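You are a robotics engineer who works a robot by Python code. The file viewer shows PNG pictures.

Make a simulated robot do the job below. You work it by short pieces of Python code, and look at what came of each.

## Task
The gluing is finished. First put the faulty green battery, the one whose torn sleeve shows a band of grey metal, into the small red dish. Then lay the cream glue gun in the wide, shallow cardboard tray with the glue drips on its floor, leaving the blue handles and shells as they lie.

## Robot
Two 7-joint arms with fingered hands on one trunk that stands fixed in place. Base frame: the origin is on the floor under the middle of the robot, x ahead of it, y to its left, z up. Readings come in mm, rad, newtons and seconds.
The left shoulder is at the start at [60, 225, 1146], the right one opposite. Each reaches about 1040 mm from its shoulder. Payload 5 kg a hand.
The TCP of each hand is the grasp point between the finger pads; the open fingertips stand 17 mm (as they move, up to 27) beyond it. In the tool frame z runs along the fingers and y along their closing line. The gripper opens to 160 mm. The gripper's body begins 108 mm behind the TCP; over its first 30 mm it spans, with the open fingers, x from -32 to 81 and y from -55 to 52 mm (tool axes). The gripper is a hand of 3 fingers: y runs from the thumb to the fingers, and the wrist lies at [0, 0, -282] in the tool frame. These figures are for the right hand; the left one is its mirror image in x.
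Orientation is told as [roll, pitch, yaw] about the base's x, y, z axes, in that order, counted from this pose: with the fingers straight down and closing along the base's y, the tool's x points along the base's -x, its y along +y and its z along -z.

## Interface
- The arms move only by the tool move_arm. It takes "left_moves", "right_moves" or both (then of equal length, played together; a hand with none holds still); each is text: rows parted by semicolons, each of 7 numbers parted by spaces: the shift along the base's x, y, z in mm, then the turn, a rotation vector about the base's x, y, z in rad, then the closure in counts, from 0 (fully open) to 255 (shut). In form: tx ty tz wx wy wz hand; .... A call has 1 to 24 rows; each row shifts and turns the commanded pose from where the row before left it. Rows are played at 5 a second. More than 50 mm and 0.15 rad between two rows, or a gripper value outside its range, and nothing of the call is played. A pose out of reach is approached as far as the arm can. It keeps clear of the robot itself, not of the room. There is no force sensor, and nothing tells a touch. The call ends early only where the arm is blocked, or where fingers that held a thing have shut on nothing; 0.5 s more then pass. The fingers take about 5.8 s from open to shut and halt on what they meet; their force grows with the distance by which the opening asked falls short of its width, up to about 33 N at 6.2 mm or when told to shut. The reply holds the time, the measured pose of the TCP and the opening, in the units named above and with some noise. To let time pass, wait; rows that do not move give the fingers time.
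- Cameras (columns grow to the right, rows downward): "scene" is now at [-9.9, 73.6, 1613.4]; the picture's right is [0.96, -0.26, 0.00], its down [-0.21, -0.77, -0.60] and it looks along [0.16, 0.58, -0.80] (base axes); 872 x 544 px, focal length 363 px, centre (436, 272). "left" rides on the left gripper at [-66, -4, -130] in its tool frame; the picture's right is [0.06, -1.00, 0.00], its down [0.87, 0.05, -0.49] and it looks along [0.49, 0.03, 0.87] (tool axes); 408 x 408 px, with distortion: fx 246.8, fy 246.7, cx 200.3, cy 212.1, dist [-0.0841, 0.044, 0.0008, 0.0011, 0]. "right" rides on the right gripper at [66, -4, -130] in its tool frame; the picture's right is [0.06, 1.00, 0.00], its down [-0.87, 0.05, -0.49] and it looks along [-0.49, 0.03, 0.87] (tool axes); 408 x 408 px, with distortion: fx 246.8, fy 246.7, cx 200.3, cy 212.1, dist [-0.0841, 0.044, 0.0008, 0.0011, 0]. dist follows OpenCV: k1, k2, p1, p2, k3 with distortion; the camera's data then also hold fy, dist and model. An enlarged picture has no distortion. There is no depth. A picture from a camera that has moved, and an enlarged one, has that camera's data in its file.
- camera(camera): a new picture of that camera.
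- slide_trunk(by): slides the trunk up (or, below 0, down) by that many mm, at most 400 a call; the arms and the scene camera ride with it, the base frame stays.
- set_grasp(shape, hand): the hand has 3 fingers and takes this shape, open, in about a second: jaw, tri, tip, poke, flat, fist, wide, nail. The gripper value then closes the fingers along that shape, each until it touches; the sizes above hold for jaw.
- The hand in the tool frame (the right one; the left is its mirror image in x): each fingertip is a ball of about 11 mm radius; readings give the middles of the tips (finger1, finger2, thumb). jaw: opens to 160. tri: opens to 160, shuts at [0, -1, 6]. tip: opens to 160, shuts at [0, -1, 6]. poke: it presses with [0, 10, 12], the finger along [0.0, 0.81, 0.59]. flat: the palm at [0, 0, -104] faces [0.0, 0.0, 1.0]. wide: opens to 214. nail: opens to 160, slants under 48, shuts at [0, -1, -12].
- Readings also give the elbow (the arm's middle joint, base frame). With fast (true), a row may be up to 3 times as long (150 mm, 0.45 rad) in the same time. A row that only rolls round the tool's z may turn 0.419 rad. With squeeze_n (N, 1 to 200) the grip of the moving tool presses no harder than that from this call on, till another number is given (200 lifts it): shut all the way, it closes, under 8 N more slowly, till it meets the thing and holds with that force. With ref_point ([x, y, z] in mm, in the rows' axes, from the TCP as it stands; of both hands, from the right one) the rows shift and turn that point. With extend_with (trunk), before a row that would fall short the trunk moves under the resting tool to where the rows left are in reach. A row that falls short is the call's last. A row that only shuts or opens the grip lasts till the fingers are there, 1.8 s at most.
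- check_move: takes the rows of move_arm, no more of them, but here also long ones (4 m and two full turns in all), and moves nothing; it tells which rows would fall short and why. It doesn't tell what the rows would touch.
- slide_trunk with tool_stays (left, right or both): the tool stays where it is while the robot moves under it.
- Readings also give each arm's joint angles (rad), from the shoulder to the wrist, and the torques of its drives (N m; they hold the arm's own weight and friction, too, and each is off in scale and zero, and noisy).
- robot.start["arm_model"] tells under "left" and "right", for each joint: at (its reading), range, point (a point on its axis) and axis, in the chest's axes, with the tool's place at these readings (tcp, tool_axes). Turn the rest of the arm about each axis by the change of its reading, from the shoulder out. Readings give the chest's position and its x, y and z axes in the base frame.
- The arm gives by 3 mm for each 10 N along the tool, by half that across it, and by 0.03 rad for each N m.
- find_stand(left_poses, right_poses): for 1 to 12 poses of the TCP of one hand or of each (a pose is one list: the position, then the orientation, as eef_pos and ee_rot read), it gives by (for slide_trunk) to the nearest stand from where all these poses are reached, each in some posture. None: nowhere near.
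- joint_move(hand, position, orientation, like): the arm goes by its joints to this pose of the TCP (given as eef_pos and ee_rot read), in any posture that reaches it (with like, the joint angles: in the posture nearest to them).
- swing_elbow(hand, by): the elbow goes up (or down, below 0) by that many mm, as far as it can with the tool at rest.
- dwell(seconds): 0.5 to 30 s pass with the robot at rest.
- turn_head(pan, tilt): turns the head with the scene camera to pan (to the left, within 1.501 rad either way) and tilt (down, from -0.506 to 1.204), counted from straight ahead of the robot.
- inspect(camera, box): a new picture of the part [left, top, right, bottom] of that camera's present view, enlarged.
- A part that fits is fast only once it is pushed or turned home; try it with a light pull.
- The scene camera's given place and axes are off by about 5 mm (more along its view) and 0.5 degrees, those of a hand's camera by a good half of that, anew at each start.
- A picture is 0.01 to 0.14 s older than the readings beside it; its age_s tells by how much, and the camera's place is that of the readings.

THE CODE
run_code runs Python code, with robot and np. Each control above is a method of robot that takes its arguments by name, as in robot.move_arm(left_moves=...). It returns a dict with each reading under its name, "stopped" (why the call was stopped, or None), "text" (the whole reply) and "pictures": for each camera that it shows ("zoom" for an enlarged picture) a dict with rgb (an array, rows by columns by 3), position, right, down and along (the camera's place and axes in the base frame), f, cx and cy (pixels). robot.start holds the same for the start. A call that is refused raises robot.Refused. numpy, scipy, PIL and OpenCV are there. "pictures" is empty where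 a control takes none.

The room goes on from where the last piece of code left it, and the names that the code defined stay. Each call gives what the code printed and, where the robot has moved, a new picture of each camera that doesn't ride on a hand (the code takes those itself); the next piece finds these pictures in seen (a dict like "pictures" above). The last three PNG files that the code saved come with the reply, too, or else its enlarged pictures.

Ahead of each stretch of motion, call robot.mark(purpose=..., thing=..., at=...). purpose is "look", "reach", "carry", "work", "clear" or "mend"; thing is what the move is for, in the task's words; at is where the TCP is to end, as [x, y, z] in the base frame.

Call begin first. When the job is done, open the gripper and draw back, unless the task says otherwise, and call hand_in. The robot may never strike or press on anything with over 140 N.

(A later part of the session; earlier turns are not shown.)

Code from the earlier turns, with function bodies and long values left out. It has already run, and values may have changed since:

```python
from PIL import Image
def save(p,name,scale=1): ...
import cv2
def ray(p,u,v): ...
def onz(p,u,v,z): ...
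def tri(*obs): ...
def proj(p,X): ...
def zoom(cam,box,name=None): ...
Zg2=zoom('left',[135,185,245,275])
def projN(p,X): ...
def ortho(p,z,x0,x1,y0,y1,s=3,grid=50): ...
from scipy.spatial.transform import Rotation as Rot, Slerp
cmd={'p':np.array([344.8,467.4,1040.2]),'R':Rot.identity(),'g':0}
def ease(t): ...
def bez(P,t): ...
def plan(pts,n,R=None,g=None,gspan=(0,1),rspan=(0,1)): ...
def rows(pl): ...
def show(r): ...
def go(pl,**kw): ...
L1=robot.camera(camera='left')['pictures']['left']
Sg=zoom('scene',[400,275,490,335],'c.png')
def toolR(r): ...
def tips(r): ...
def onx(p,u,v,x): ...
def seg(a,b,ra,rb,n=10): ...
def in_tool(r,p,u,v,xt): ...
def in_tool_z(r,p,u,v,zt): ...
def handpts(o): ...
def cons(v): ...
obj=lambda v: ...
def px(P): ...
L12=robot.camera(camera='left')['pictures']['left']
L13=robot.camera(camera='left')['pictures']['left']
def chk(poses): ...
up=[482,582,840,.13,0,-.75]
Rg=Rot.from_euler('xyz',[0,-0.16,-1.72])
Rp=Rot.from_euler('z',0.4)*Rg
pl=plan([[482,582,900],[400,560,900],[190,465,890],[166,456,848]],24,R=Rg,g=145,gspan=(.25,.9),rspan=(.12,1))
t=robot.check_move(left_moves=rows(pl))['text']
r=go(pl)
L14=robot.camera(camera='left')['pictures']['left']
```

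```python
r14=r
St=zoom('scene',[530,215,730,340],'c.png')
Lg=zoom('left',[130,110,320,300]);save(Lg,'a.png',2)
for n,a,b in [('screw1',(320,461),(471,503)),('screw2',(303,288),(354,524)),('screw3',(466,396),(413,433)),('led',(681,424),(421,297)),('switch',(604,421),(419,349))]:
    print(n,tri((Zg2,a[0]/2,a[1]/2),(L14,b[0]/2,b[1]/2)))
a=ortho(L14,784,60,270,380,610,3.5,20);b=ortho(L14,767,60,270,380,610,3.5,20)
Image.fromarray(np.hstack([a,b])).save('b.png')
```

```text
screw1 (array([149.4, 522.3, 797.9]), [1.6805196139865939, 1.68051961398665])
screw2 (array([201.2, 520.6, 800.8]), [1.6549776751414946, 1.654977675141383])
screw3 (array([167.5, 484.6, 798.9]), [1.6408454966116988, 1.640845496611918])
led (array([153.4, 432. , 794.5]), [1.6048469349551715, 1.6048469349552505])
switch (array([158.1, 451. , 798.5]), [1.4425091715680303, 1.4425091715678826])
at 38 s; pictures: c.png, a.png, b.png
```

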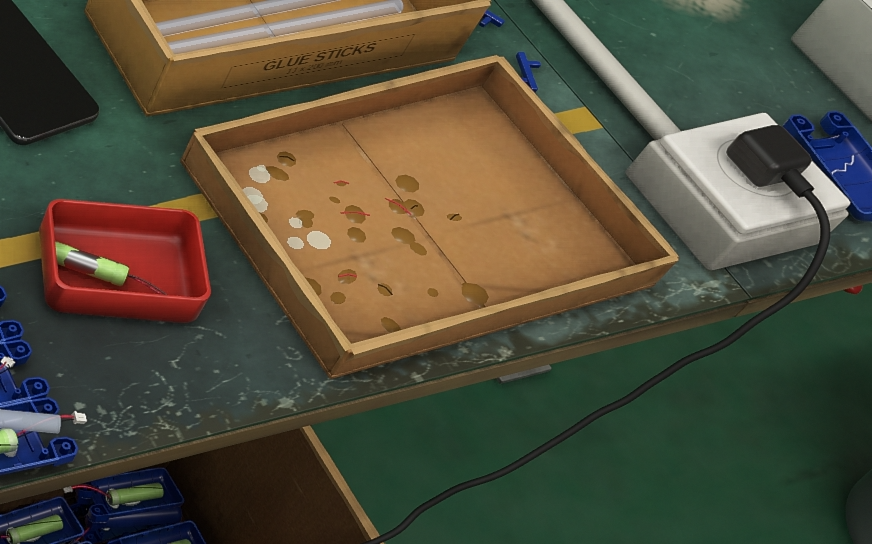

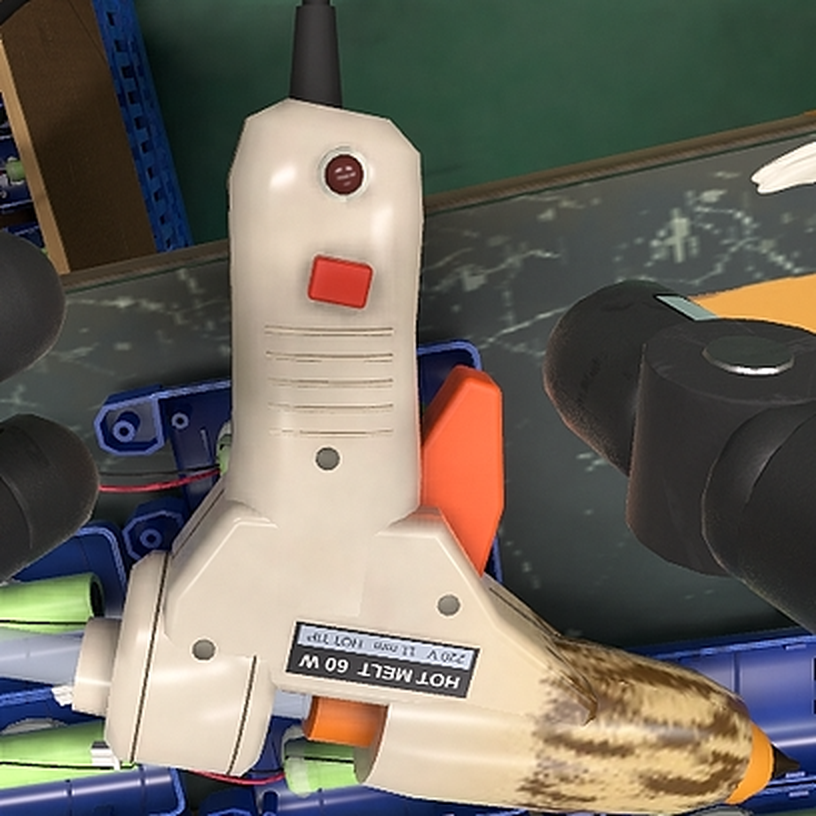

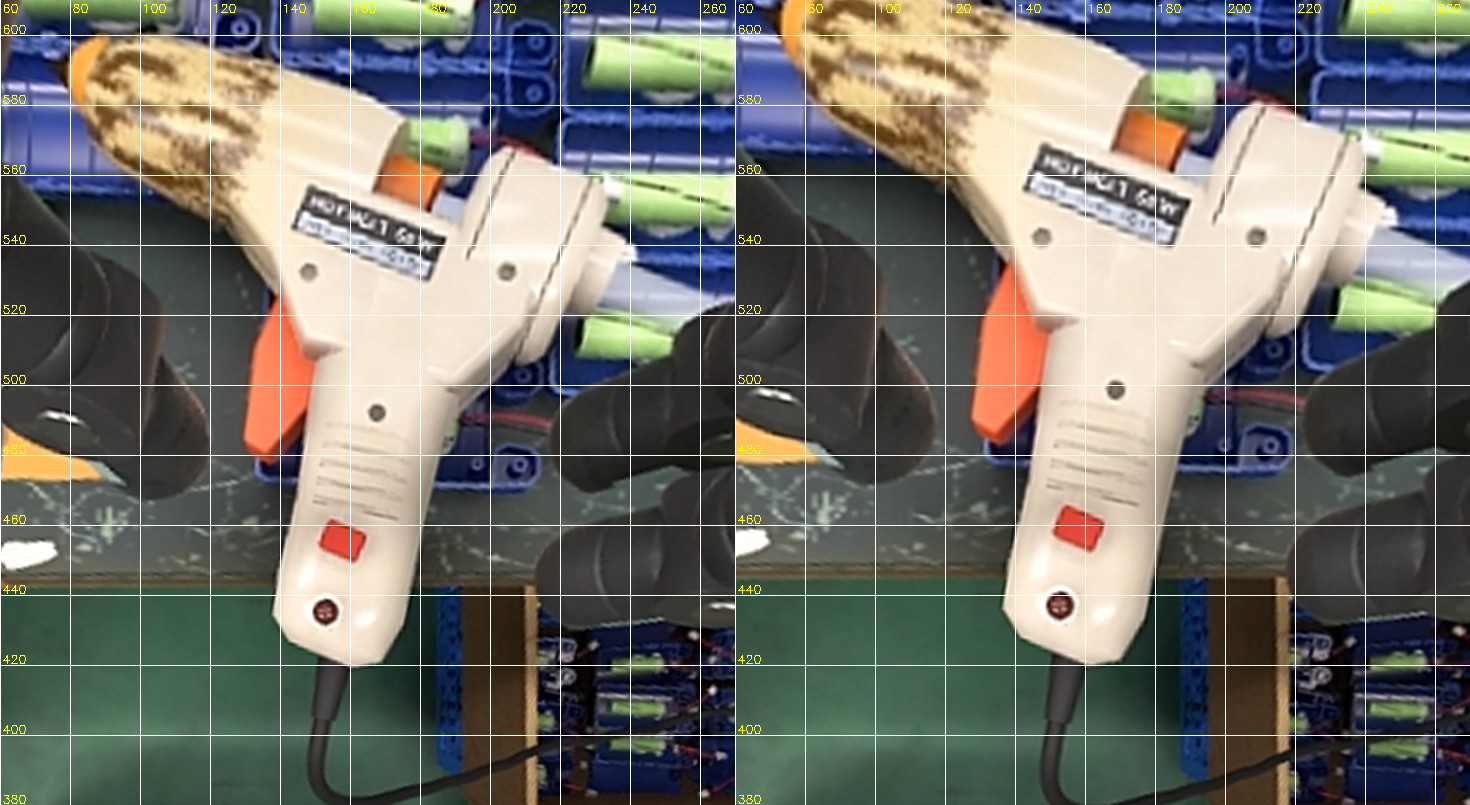

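```python
print('relief end',tri((Zg2,793/2,387/2),(L14,407/2,220/2)))
print('shell boss',tri((Zg2,466/2,160/2),(Lg,124/2,430/2)))
print('tape corner',tri((Zg2,384/2,670/2),(L14,668/2,408/2)), 'white',tri((Zg2,590/2,622/2),(L14,634/2,296/2)))
print('nozzle',tri((Sg,139,228),(Lg,796/2,765/2)))
print('trigger tip',tri((Zg2,499/2,462/2),(Lg,459/2,366/2)))
A=np.array([175,432.,0]);B=np.array([188,494.,0]);n=np.cross(B-A,[0,0,1])
for u,v in [(470,293),(590,306),(690,323)]:
    o,d=ray(Zg2,u/2,v/2);print('seam',o+d*((A-o)@n)/(d@n))
Image.fromarray(ortho(St,780,560,1000,400,740,2.5,20)).save('b.png')
```

```text
relief end (array([152.7, 402.4, 779.2]), [2.066647514664201, 2.066647514664225])
shell boss (array([214.3, 481.9, 763.3]), [1.6873329909309305, 1.6873329909309567])
tape corner (array([ 39.1, 517.5, 750.7]), [0.5024836565122767, 0.5024836565122421]) white (array([ 55.1, 455.7, 752.9]), [1.6815006197683395, 1.6815006197682882])
nozzle (array([ 67.3, 607. , 766.3]), [0.11685268431267268, 0.11685268431251264])
trigger tip (array([137.4, 477.2, 783.9]), [0.48533483135946764, 0.48533483135949634])
seam [185.3 481.2 778. ]
seam [179.1 451.4 776.9]
seam [173.9 426.5 779.2]
at 38 s; pictures: b.png
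```

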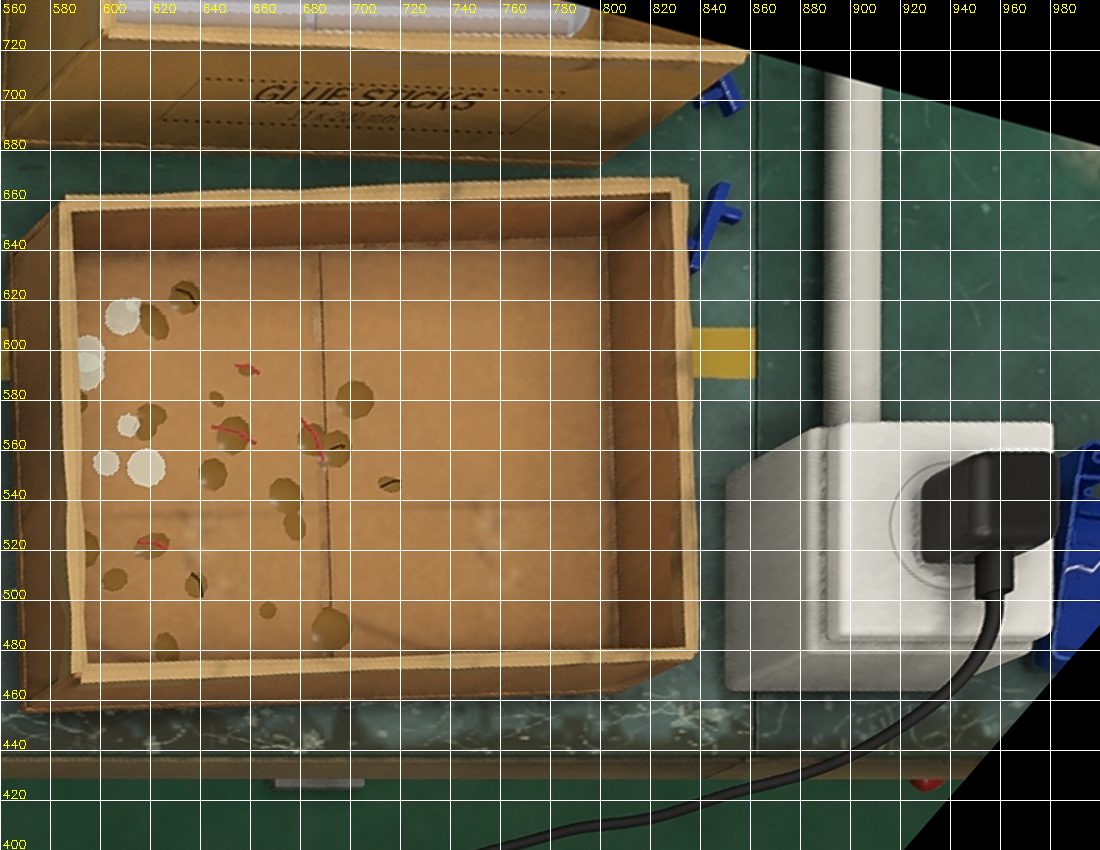

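```python
Rg=Rot.from_euler('xyz',[0,-0.16,-1.752])
robot.mark(purpose='reach',thing='cream glue gun',at=[161,457,785])
r=go(plan([[161,457,820],[161,457,784.5]],9,R=Rg,g=165))
L15=robot.camera(camera='left')['pictures']['left']; save(L15,'l1.png',2)
print(tips(r))
a=ortho(L15,781,90,240,400,540,5,20)
for q in tips(r): cv2.circle(a,(int((q[0]-90)*5),int((540-q[1])*5)),55,(255,255,0),1)
Image.fromarray(a).save('a.png')
```

```text
stopped: None
time_s 40.0
left_eef_pos [158.6, 456.0, 785.2]
left_ee_rot [0.004, -0.157, -1.751]
left_finger_gap 56.0
left_shape jaw
left_fingertips [[-14.7, 38.3, 6.2], [15.6, 38.7, 6.3], [1.0, -40.5, 4.7]]
left_joint angles [1.133, 0.401, -0.091, 2.529, -0.972, 0.079, -0.463]
left_joint torques [-1.7, -16.52, 0.86, 0.72, 0.15, 0.19, 0.14]
left_elbow [138.8, 510.5, 1418.7]
chest position [0.1, -0.2, 1144.9]
[[193.5 433.9 781.5]
 [199.3 463.3 776.7]
 [118.8 463.5 780.2]]
at 40 s; pictures: scene, l1.png, a.png
```

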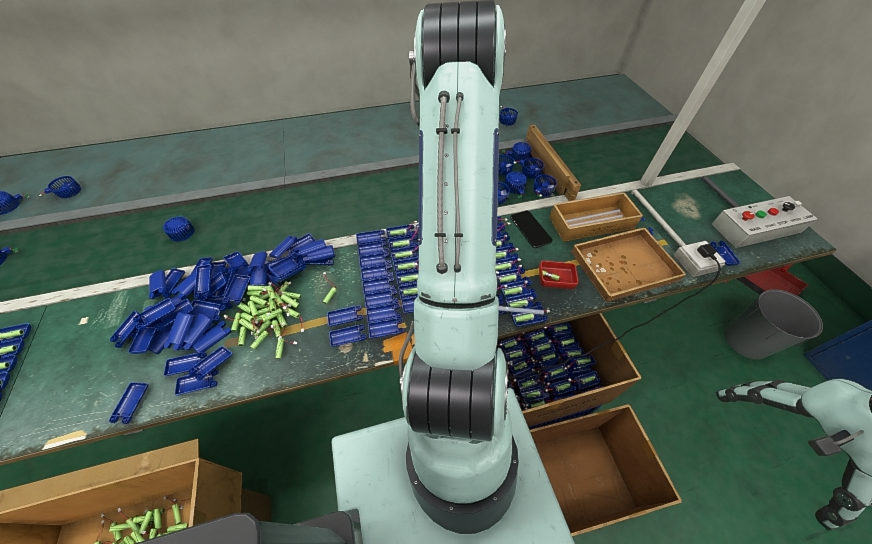

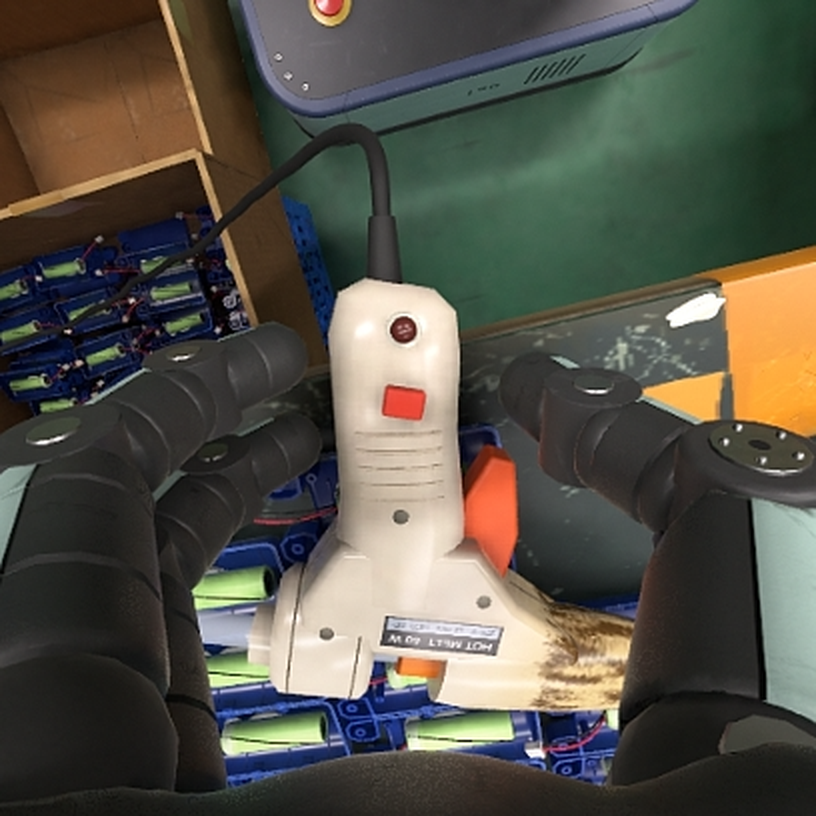

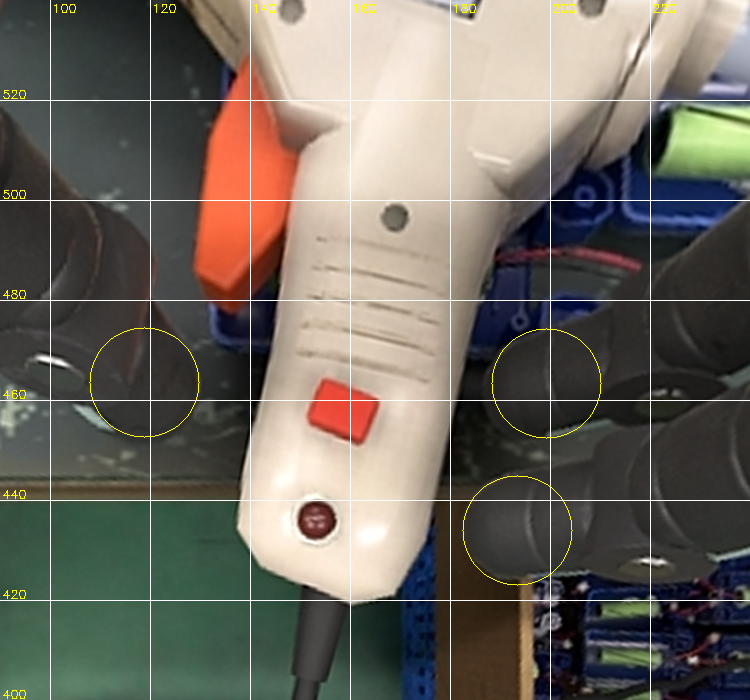

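```python
p=cmd['p']+[2.2,0.6,0]
r=go([(p,cmd['R'],176),(p,cmd['R'],255)],squeeze_n=33)
L16=robot.camera(camera='left')['pictures']['left']; save(L16,'l1.png',2)
print(tips(r));r16=r
```

```text
stopped: None
time_s 41.9
left_eef_pos [163.1, 455.4, 785.3]
left_ee_rot [0.006, -0.157, -1.751]
left_finger_gap 35.0
left_shape jaw
left_fingertips [[-14.7, 25.5, 6.5], [15.3, 28.3, 5.9], [0.4, -28.3, 4.0]]
left_joint angles [1.127, 0.403, -0.087, 2.524, -0.967, 0.082, -0.461]
left_joint torques [-1.3, -15.62, 1.33, 0.51, 0.09, 0.09, 0.05]
left_elbow [139.9, 510.9, 1415.9]
chest position [0.2, -0.2, 1144.8]
[[185.4 435.6 781.3]
 [193.5 464.3 777.2]
 [135.2 460.2 781.1]]
at 42 s; pictures: scene, l1.png
```

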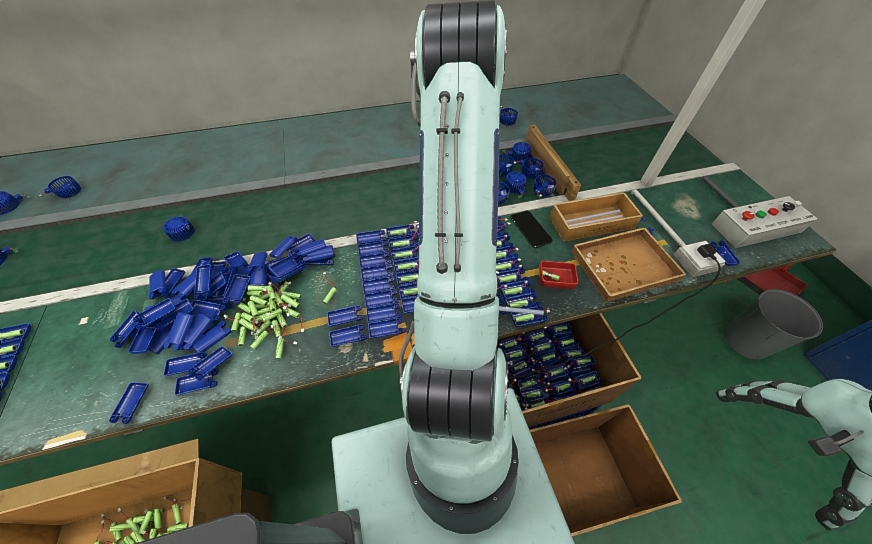

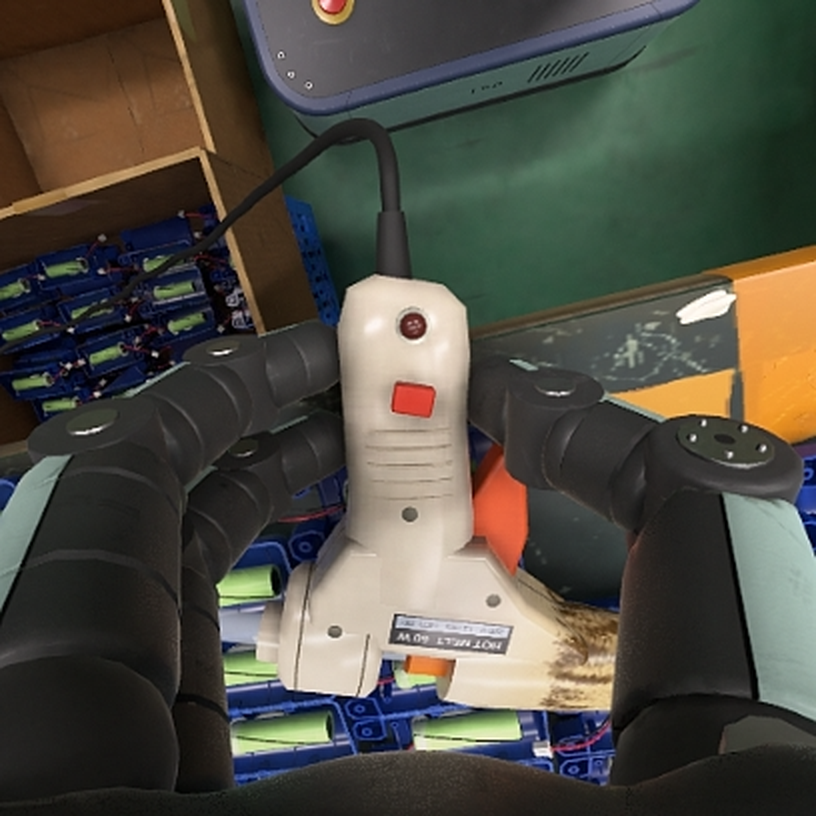

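```python
robot.mark(purpose='carry',thing='cream glue gun',at=[745,530,775])
r=go(plan([cmd['p']+[0,0,35]],7))
L17=robot.camera(camera='left')['pictures']['left']; save(L17,'l1.png',2)
S17=zoom('scene',[480,255,600,330],'c.png');r17=r
```

```text
stopped: None
time_s 43.5
left_eef_pos [162.8, 456.0, 820.1]
left_ee_rot [0.003, -0.159, -1.752]
left_finger_gap 34.5
left_shape jaw
left_fingertips [[-14.7, 25.5, 6.5], [15.3, 28.3, 5.9], [0.4, -28.3, 4.0]]
left_joint angles [1.351, 0.286, 0.176, 2.543, -0.84, 0.239, -0.665]
left_joint torques [-0.71, -16.04, 2.17, -1.39, 0.19, 0.19, 0.0]
left_elbow [100.6, 489.9, 1446.2]
chest position [0.2, -0.2, 1144.8]
at 44 s; pictures: scene, l1.png, c.png
```

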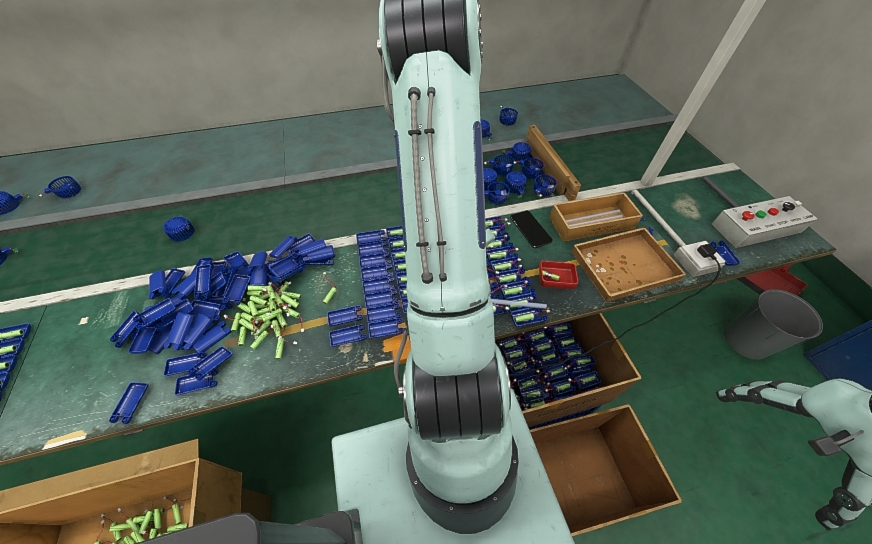

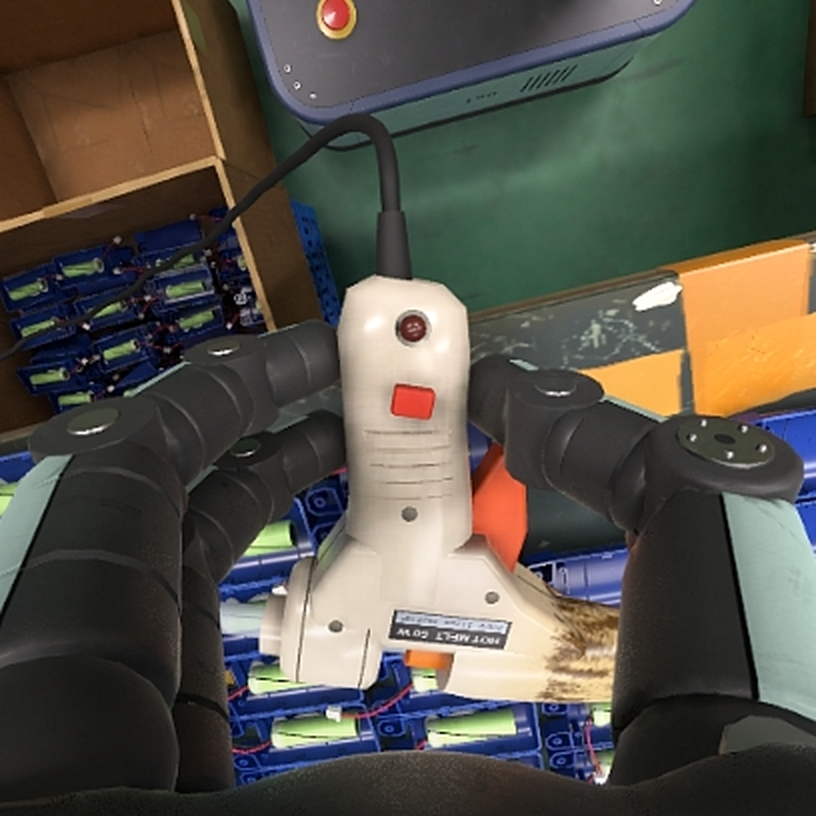

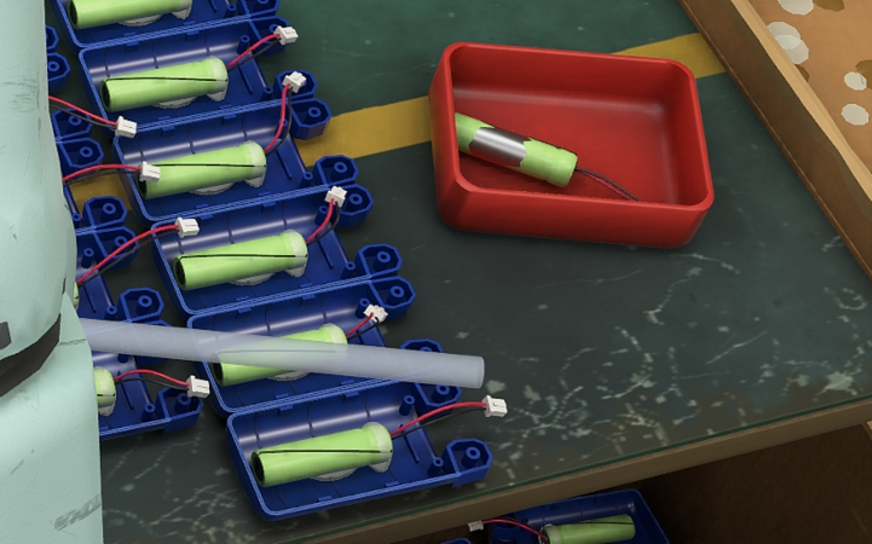

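```python
Rp=Rot.from_euler('z',0.455)*Rg
pl=plan([[185,450,930],[560,430,880],[735,520,895],[745,536,835]],24,R=Rp,rspan=(.1,.95))
print(np.array([q[0] for q in pl]))
t=robot.check_move(left_moves=rows(pl))['text'];print(t)
assert t.startswith('every')
r=go(pl)
L18=robot.camera(camera='left')['pictures']['left']; save(L18,'l1.png',2)
S18=zoom('scene',[570,200,750,312],'c.png');r18=r
```

```text
[[163.8 457.4 822.1]
 [166.5 456.8 829.7]
 [173.8 455.8 840.7]
 [187.5 454.5 852.7]
 [207.7 453.3 863.4]
 [233.4 452.3 872.2]
 [263.7 451.8 879.1]
 [297.7 451.9 884.1]
 [334.6 452.8 887.6]
 [373.6 454.6 889.7]
 [414.1 457.3 890.6]
 [455.1 461.  890.6]
 [496.1 465.8 889.7]
 [536.2 471.5 888. ]
 [574.6 478.2 885.6]
 [610.8 485.8 882.6]
 [643.9 494.  878.8]
 [673.4 502.6 874.2]
 [698.6 511.4 868.5]
 [718.8 519.8 861.6]
 [733.3 527.1 853.4]
 [741.5 532.5 844.5]
 [744.5 535.3 837.5]
 [745.  536.  835. ]]
every row is in reach
left fingertips at the last pose, as now bent (base frame): [[774.0, 527.0, 832.0], [768.0, 556.0, 827.0], [718.0, 527.0, 832.0]]
stopped: None
time_s 49.1
left_eef_pos [744.5, 532.6, 835.2]
left_ee_rot [0.001, -0.161, -1.297]
left_finger_gap 34.3
left_shape jaw
left_fingertips [[-14.7, 25.5, 6.5], [15.0, 27.7, 7.8], [0.4, -28.3, 4.0]]
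left_joint angles [0.501, 1.328, 0.237, 0.269, -0.913, 1.717, -0.684]
left_joint torques [-10.42, -31.89, 2.73, -9.64, 0.25, 0.19, -0.02]
left_elbow [412.7, 418.0, 1140.7]
chest position [0.4, -0.1, 1144.6]
at 49 s; pictures: scene, l1.png, c.png
```

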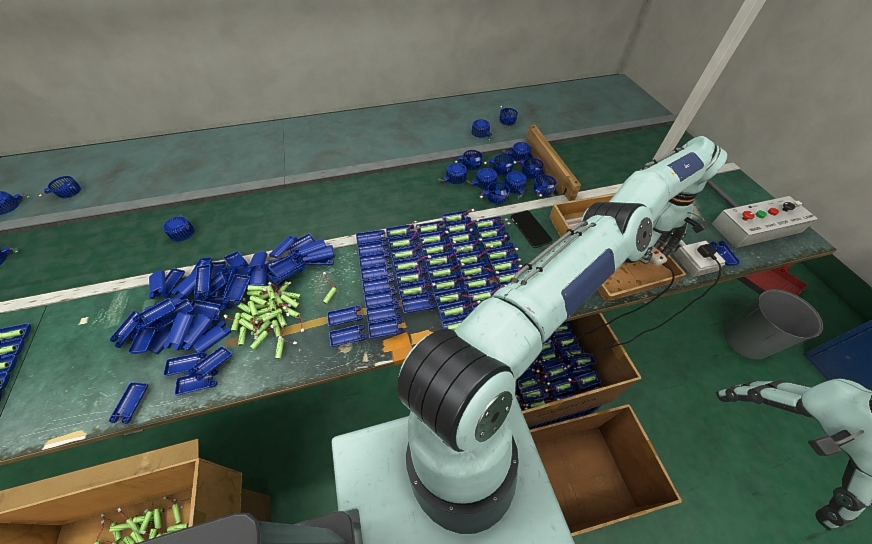

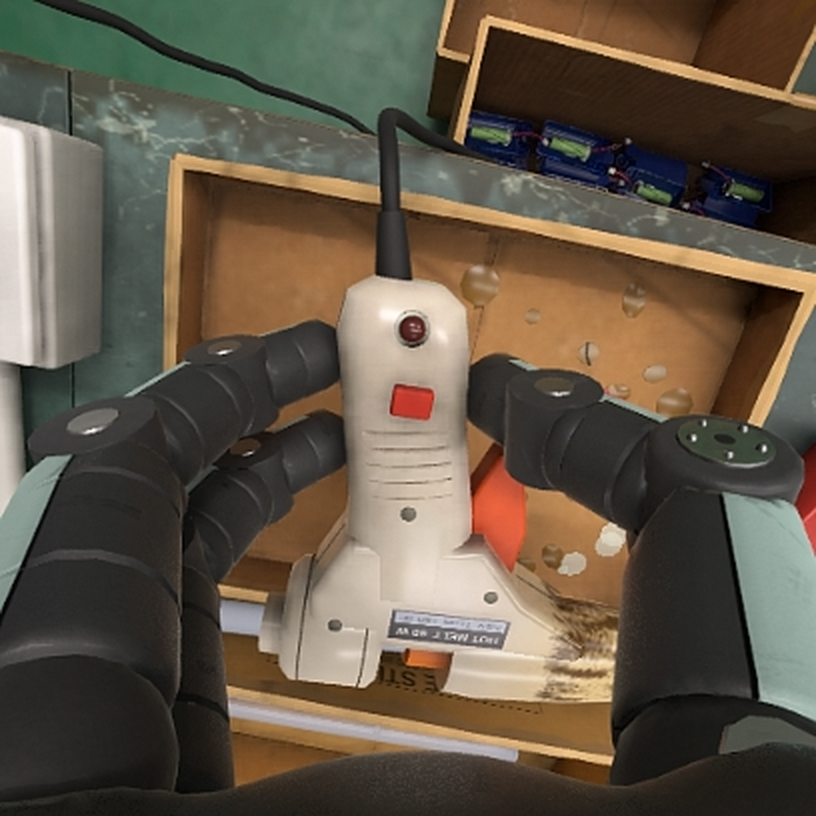

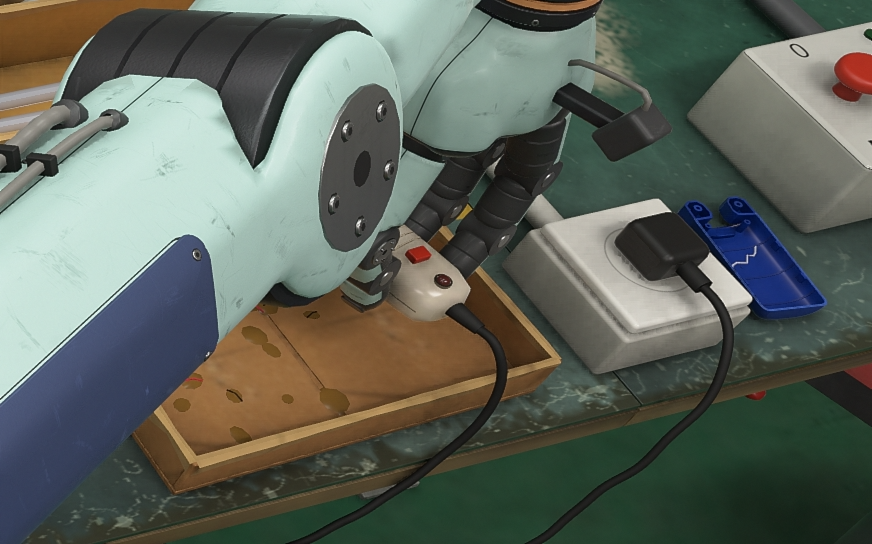

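```python
from scipy.optimize import least_squares
F={'s1':((320,461),(471,503),(483,602),(490,597)),'s2':((303,288),(354,524),(326,633),(334,625)),'s3':((466,396),(413,433),(401,516),(408,514)),
'led':((681,424),(421,297),(403,329),(412,328)),'sw':((604,421),(419,349),(404,403),(411,402)),'rel':((793,387),(407,220),(382,216),(392,211))}
M=[]
for k,(a,b,c,d) in F.items():
    X,e=tri((Zg2,a[0]/2,a[1]/2),(L14,b[0]/2,b[1]/2),(L15,c[0]/2,c[1]/2));print(k,X,np.array(e))
    o,dd=ray(L15,c[0]/2,c[1]/2);M.append(o+dd*((X-o)@dd))
M=np.array(M);C0=np.array([160,456,780.])
def fit(p,obs,r):
    Rr=Rot.from_matrix(toolR(r)@toolR(r16).T);c=np.array(r['left_eef_pos'])+Rr.apply(C0+[1.5,0,0]-np.array(r16['left_eef_pos']))
    def f(v):
        P=(Rot.from_rotvec(v[3:])*Rr).apply(M-C0)+c+v[:3]
        return np.r_[(np.array([proj(p,q) for q in P])-np.array(obs)/2).ravel(),v[:3]*.3]
    s=least_squares(f,np.zeros(6));print('fit',s.x[:3],np.degrees(s.x[3:]),np.abs(s.fun).max())
    return lambda P:(Rot.from_rotvec(s.x[3:])*Rr).apply(np.array(P,float)-C0)+c+s.x[:3]
T=fit(L18,[v[3] for v in F.values()],r18)
G={'nozzle':(69,597,778),'cone top':(120,594,780),'barrel top':(172,573,783),'ring top':(228,551,786),'ring axis':(208,537,786),'stick end':(386.5,461,795),'handle end':(155,422,779),'relief':(152.5,402.5,779),'trigger':(130,482,781)}
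for k,v in G.items(): print(k,T(v))
a=ortho(L18,780,570,870,440,700,3,20)
for k,v in G.items():
    q=T(v);cv2.circle(a,(int((q[0]-570)*3),int((700-q[1])*3)),4,(0,255,255),-1)
Image.fromarray(a).save('a.png')
Image.fromarray(ortho(L1,780,570,870,440,700,3,20)).save('b.png')
S19=zoom('scene',[350,255,490,345],'c.png')
```

```text
s1 [149.  522.6 797.9] [2.1 1.3 0.9]
s2 [200.8 521.  800.6] [2.1 1.3 1. ]
s3 [166.9 485.  798.6] [2.2 1.2 1.2]
led [153.1 432.5 794.5] [2.2 1.  1.1]
sw [157.6 451.5 798.3] [2.  1.  1.1]
rel [152.2 402.9 778.4] [2.7 1.5 1.4]
fit [ 0.4  0.2 -1. ] [-2.7  0.9  0.1] 0.5398597905126792
nozzle [599.5 619.2 825.2]
cone top [646.7 638.9 825.3]
barrel top [702.6 643.  827. ]
ring top [762.7 648.  828.6]
ring axis [750.9 626.6 830. ]
stick end [944.7 637.1 834.7]
handle end [753.7 499.9 829.4]
relief [760.  481.3 830.3]
trigger [704.9 542.9 830.2]
at 49 s; pictures: a.png, b.png, c.png
```

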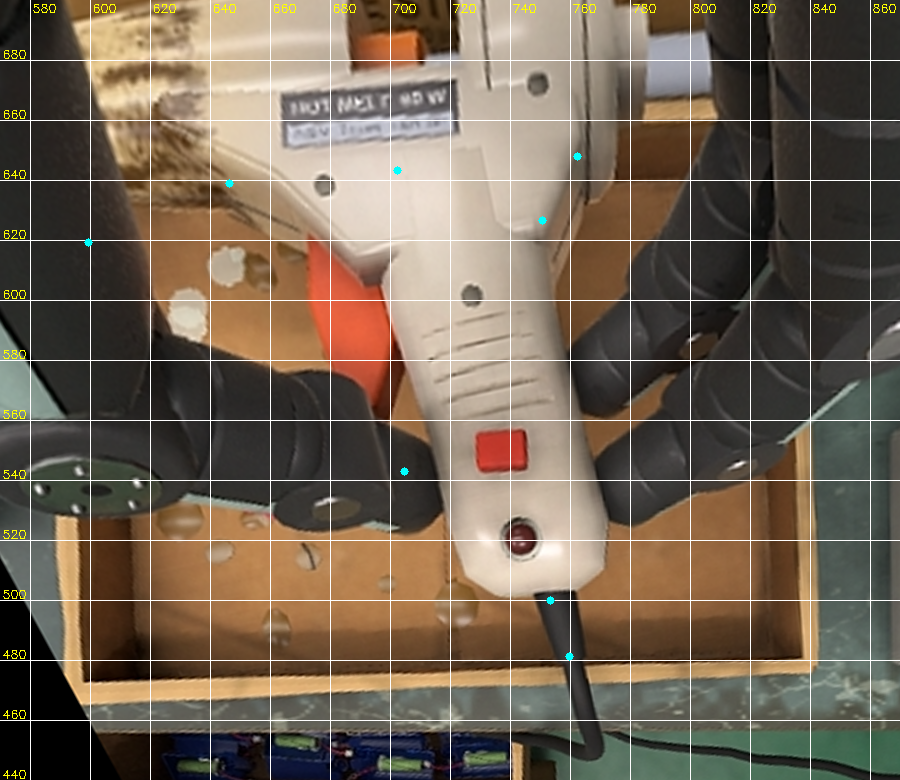

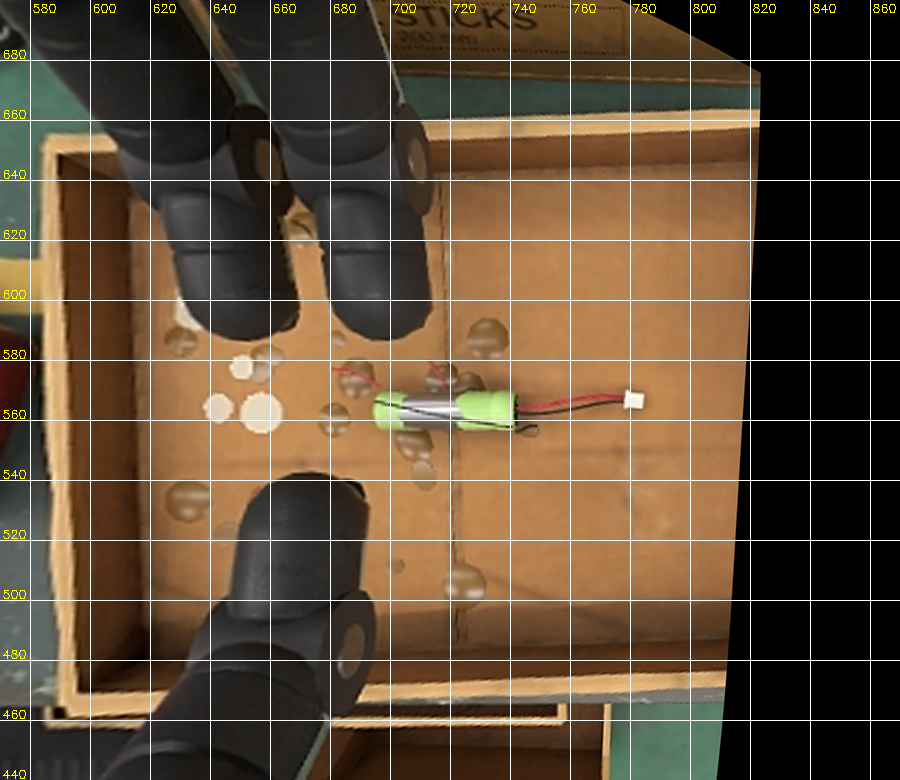

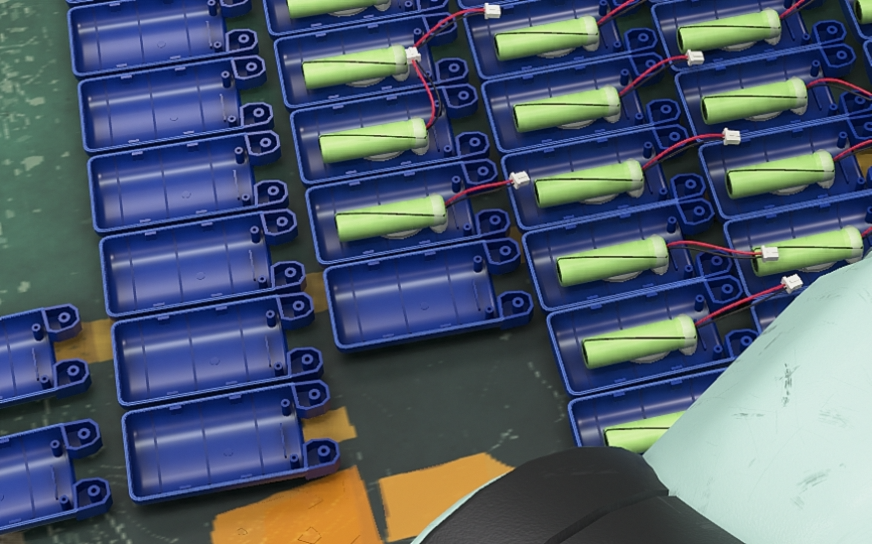

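```python
ax0=T(G['nozzle']);ax1=T(G['stick end']);u=(ax1-ax0)/np.linalg.norm(ax1-ax0)
for n_,uv in [('ring top',(330,686)),('barrel top',(470,698)),('stick centre',(240,617))]:
    o,d=ray(L18,uv[0]/2,uv[1]/2);n=np.cross(u,d);n/=np.linalg.norm(n);print(n_,(o-ax0)@n)
print('far rim inner',onz(L18,240/2,588/2,780),onz(L18,280/2,595/2,780))
Rq=Rot.from_rotvec([0.04,-0.047,0])*Rp
pl=plan([[747,539,815],[747,539,785]],9,R=Rq)
t=robot.check_move(left_moves=rows(pl))['text'];print(t)
```

```text
ring top 19.557898582727276
barrel top 18.693943334158607
stick centre 0.23987409345076136
far rim inner [798.2 660.  780. ] [778.5 659.5 780. ]
every row is in reach
left fingertips at the last pose, as now bent (base frame): [[776.0, 530.0, 783.0], [770.0, 559.0, 778.0], [720.0, 530.0, 780.0]]
at 49 s; pictures: scene
```

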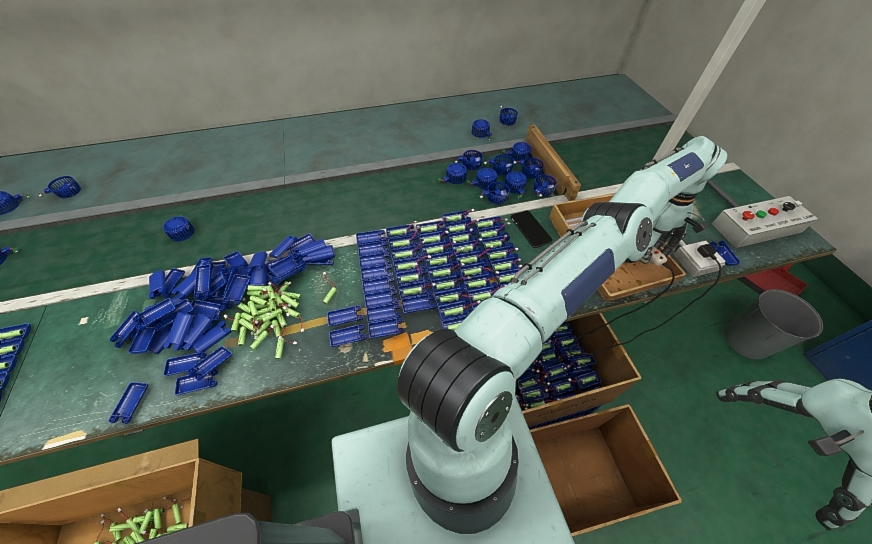

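```python
robot.mark(purpose='carry',thing='cream glue gun',at=[747,538,779])
r=go(pl)
L19=robot.camera(camera='left')['pictures']['left']; save(L19,'l1.png',2)
S19=zoom('scene',[590,225,720,306],'c.png');r19=r
```

```text
stopped: None
time_s 51.6
left_eef_pos [745.7, 538.7, 785.3]
left_ee_rot [0.055, -0.141, -1.304]
left_finger_gap 34.5
left_shape jaw
left_fingertips [[-14.7, 25.5, 6.5], [15.0, 27.7, 7.8], [0.4, -28.3, 4.0]]
left_joint angles [0.559, 1.279, 0.286, 0.513, -0.869, 1.419, -0.515]
left_joint torques [-9.21, -30.6, 4.16, -8.22, 0.05, -0.24, 0.06]
left_elbow [399.5, 440.0, 1152.9]
chest position [-0.8, 0.5, 1142.1]
at 52 s; pictures: scene, l1.png, c.png
```

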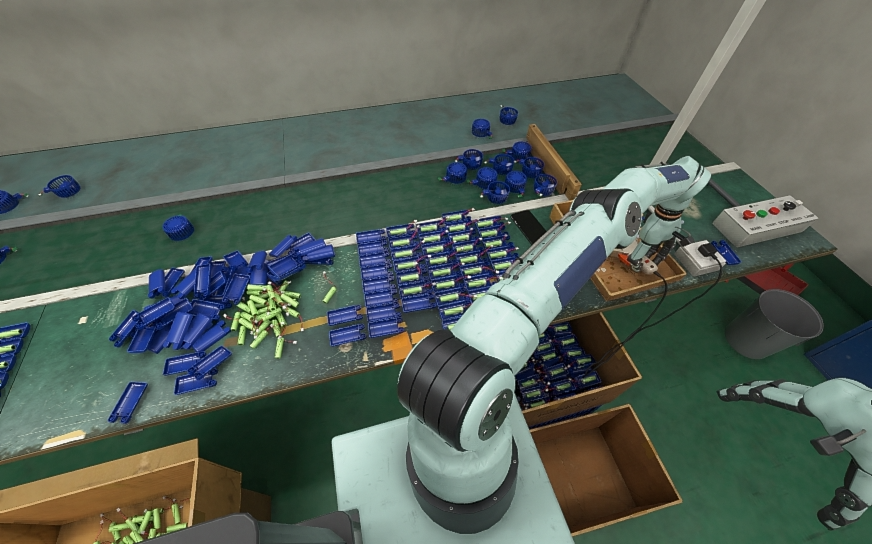

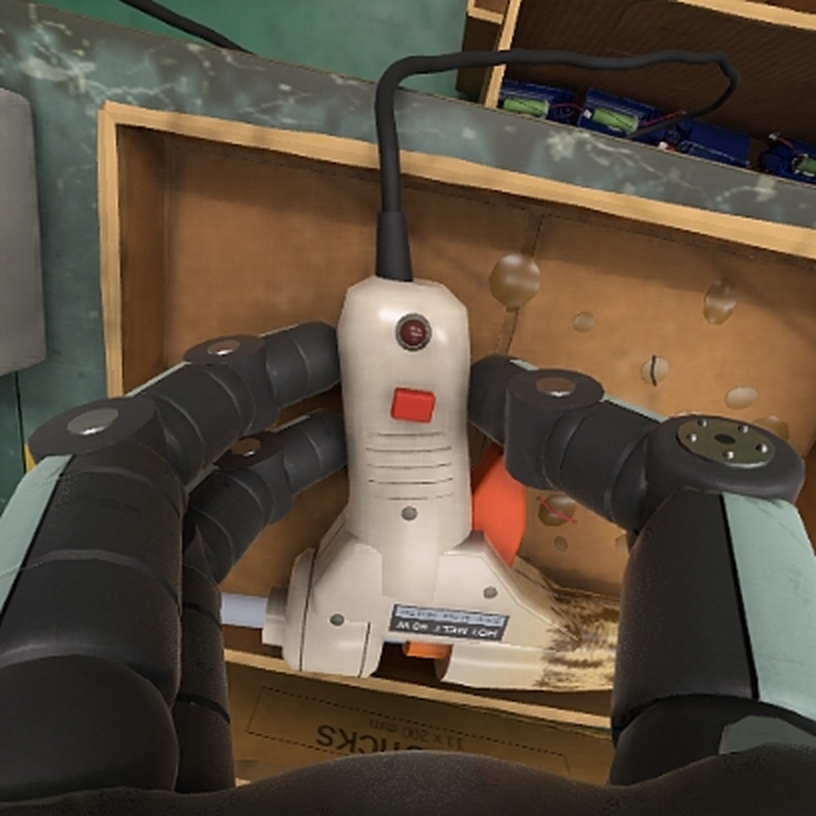

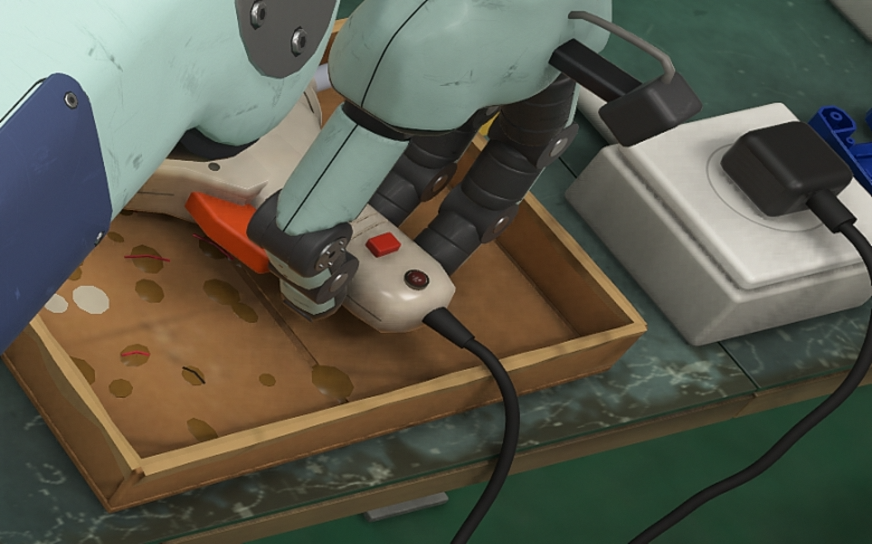

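```python
T=fit(L19,[(489,592),(337,619),(409,513),(413,332),(413,405),(391,212)],r19)
for k,v in G.items(): print(k,T(v))
print('corner',onz(L19,98/2,101/2,780),onz(L18,171/2,154/2,780),onz(S19,647,327,780),onz(St,677,260,780))
Lc=zoom('left',[140,20,270,150]);save(Lc,'a.png',2)
Lr=zoom('left',[100,230,320,380]);save(Lr,'b.png',2)
Sc=zoom('scene',[540,280,740,405],'c.png')
```

```text
fit [ 0.5 -0.8 -1.5] [-4.9 -0.3 -0.1] 0.4486531313376365
nozzle [601.5 624.2 764.7]
cone top [648.5 644.  767.8]
barrel top [704.2 648.2 773.2]
ring top [764.  653.2 778.8]
ring axis [752.2 631.9 779.4]
stick end [945.3 642.6 797. ]
handle end [755.1 505.1 779.8]
relief [761.4 486.5 781.2]
trigger [706.4 548.  777. ]
corner [842.1 476.  780. ] [842.4 476.5 780. ] [838.2 478.1 780. ] [836. 477. 780.]
at 52 s; pictures: a.png, b.png, c.png
```

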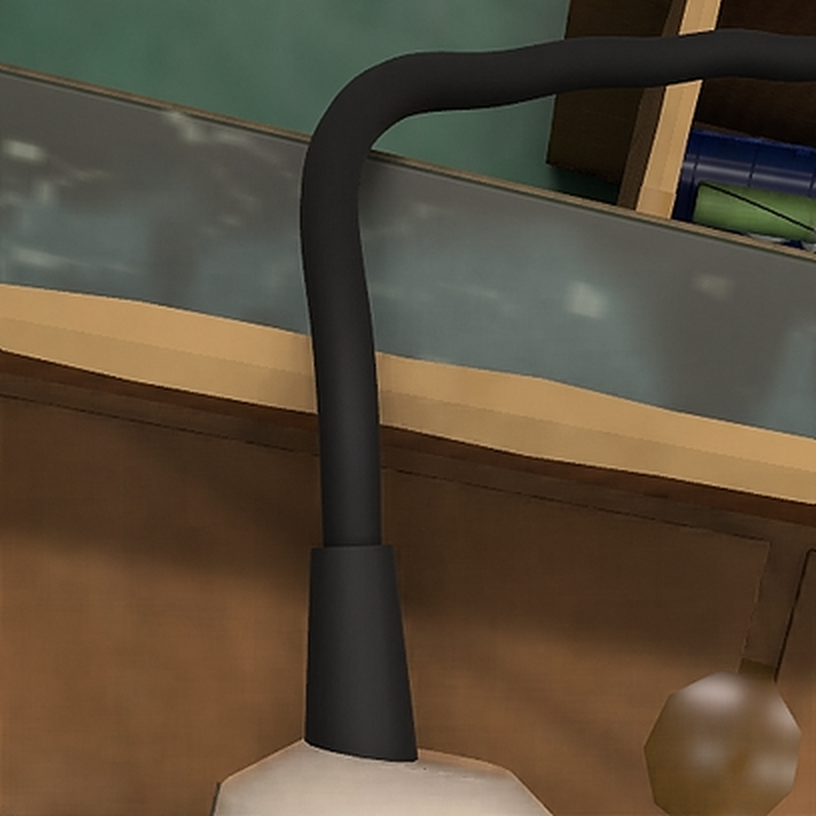

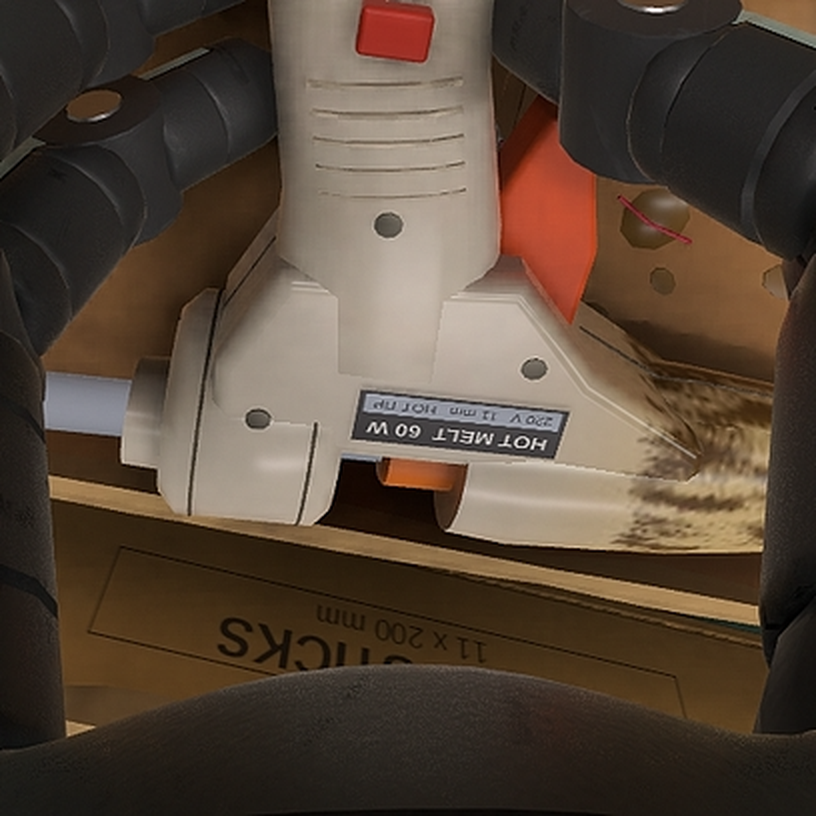

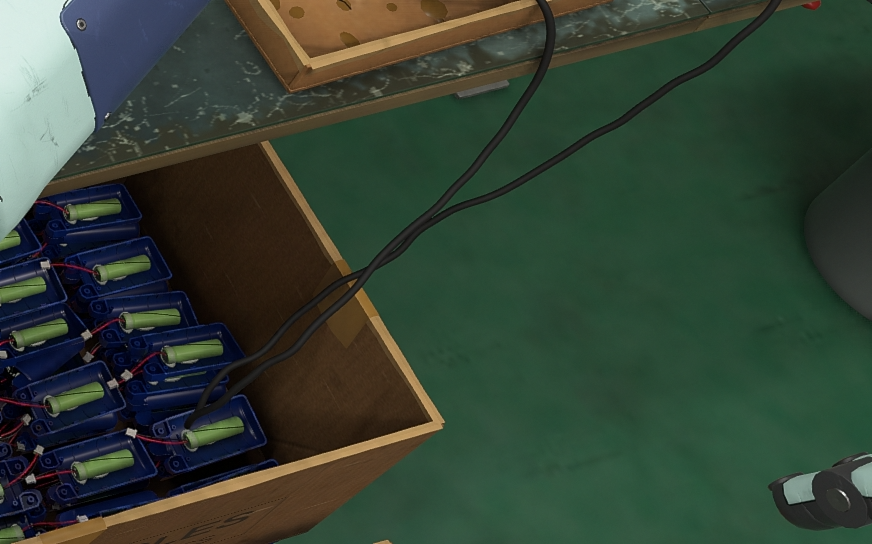

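```python
robot.mark(purpose='clear',thing='cream glue gun',at=[747,539,783])
p=cmd['p']+[0,0,-2]
r=go([(p,cmd['R'],255),(p,cmd['R'],190),(p,cmd['R'],165)])
L20=robot.camera(camera='left')['pictures']['left']; save(L20,'l1.png',2)
S20=zoom('scene',[590,225,720,306],'c.png');r20=r
```

```text
stopped: None
time_s 53.2
left_eef_pos [745.6, 538.9, 783.2]
left_ee_rot [0.053, -0.131, -1.303]
left_finger_gap 57.0
left_shape jaw
left_fingertips [[-15.0, 38.3, 6.1], [15.1, 38.8, 7.1], [0.4, -39.8, 3.9]]
left_joint angles [0.555, 1.281, 0.281, 0.513, -0.874, 1.414, -0.508]
left_joint torques [-9.62, -30.01, 3.94, -7.85, 0.31, 0.08, 0.06]
left_elbow [400.2, 440.8, 1146.7]
chest position [-0.7, 0.5, 1142.1]
at 53 s; pictures: scene, l1.png, c.png
```

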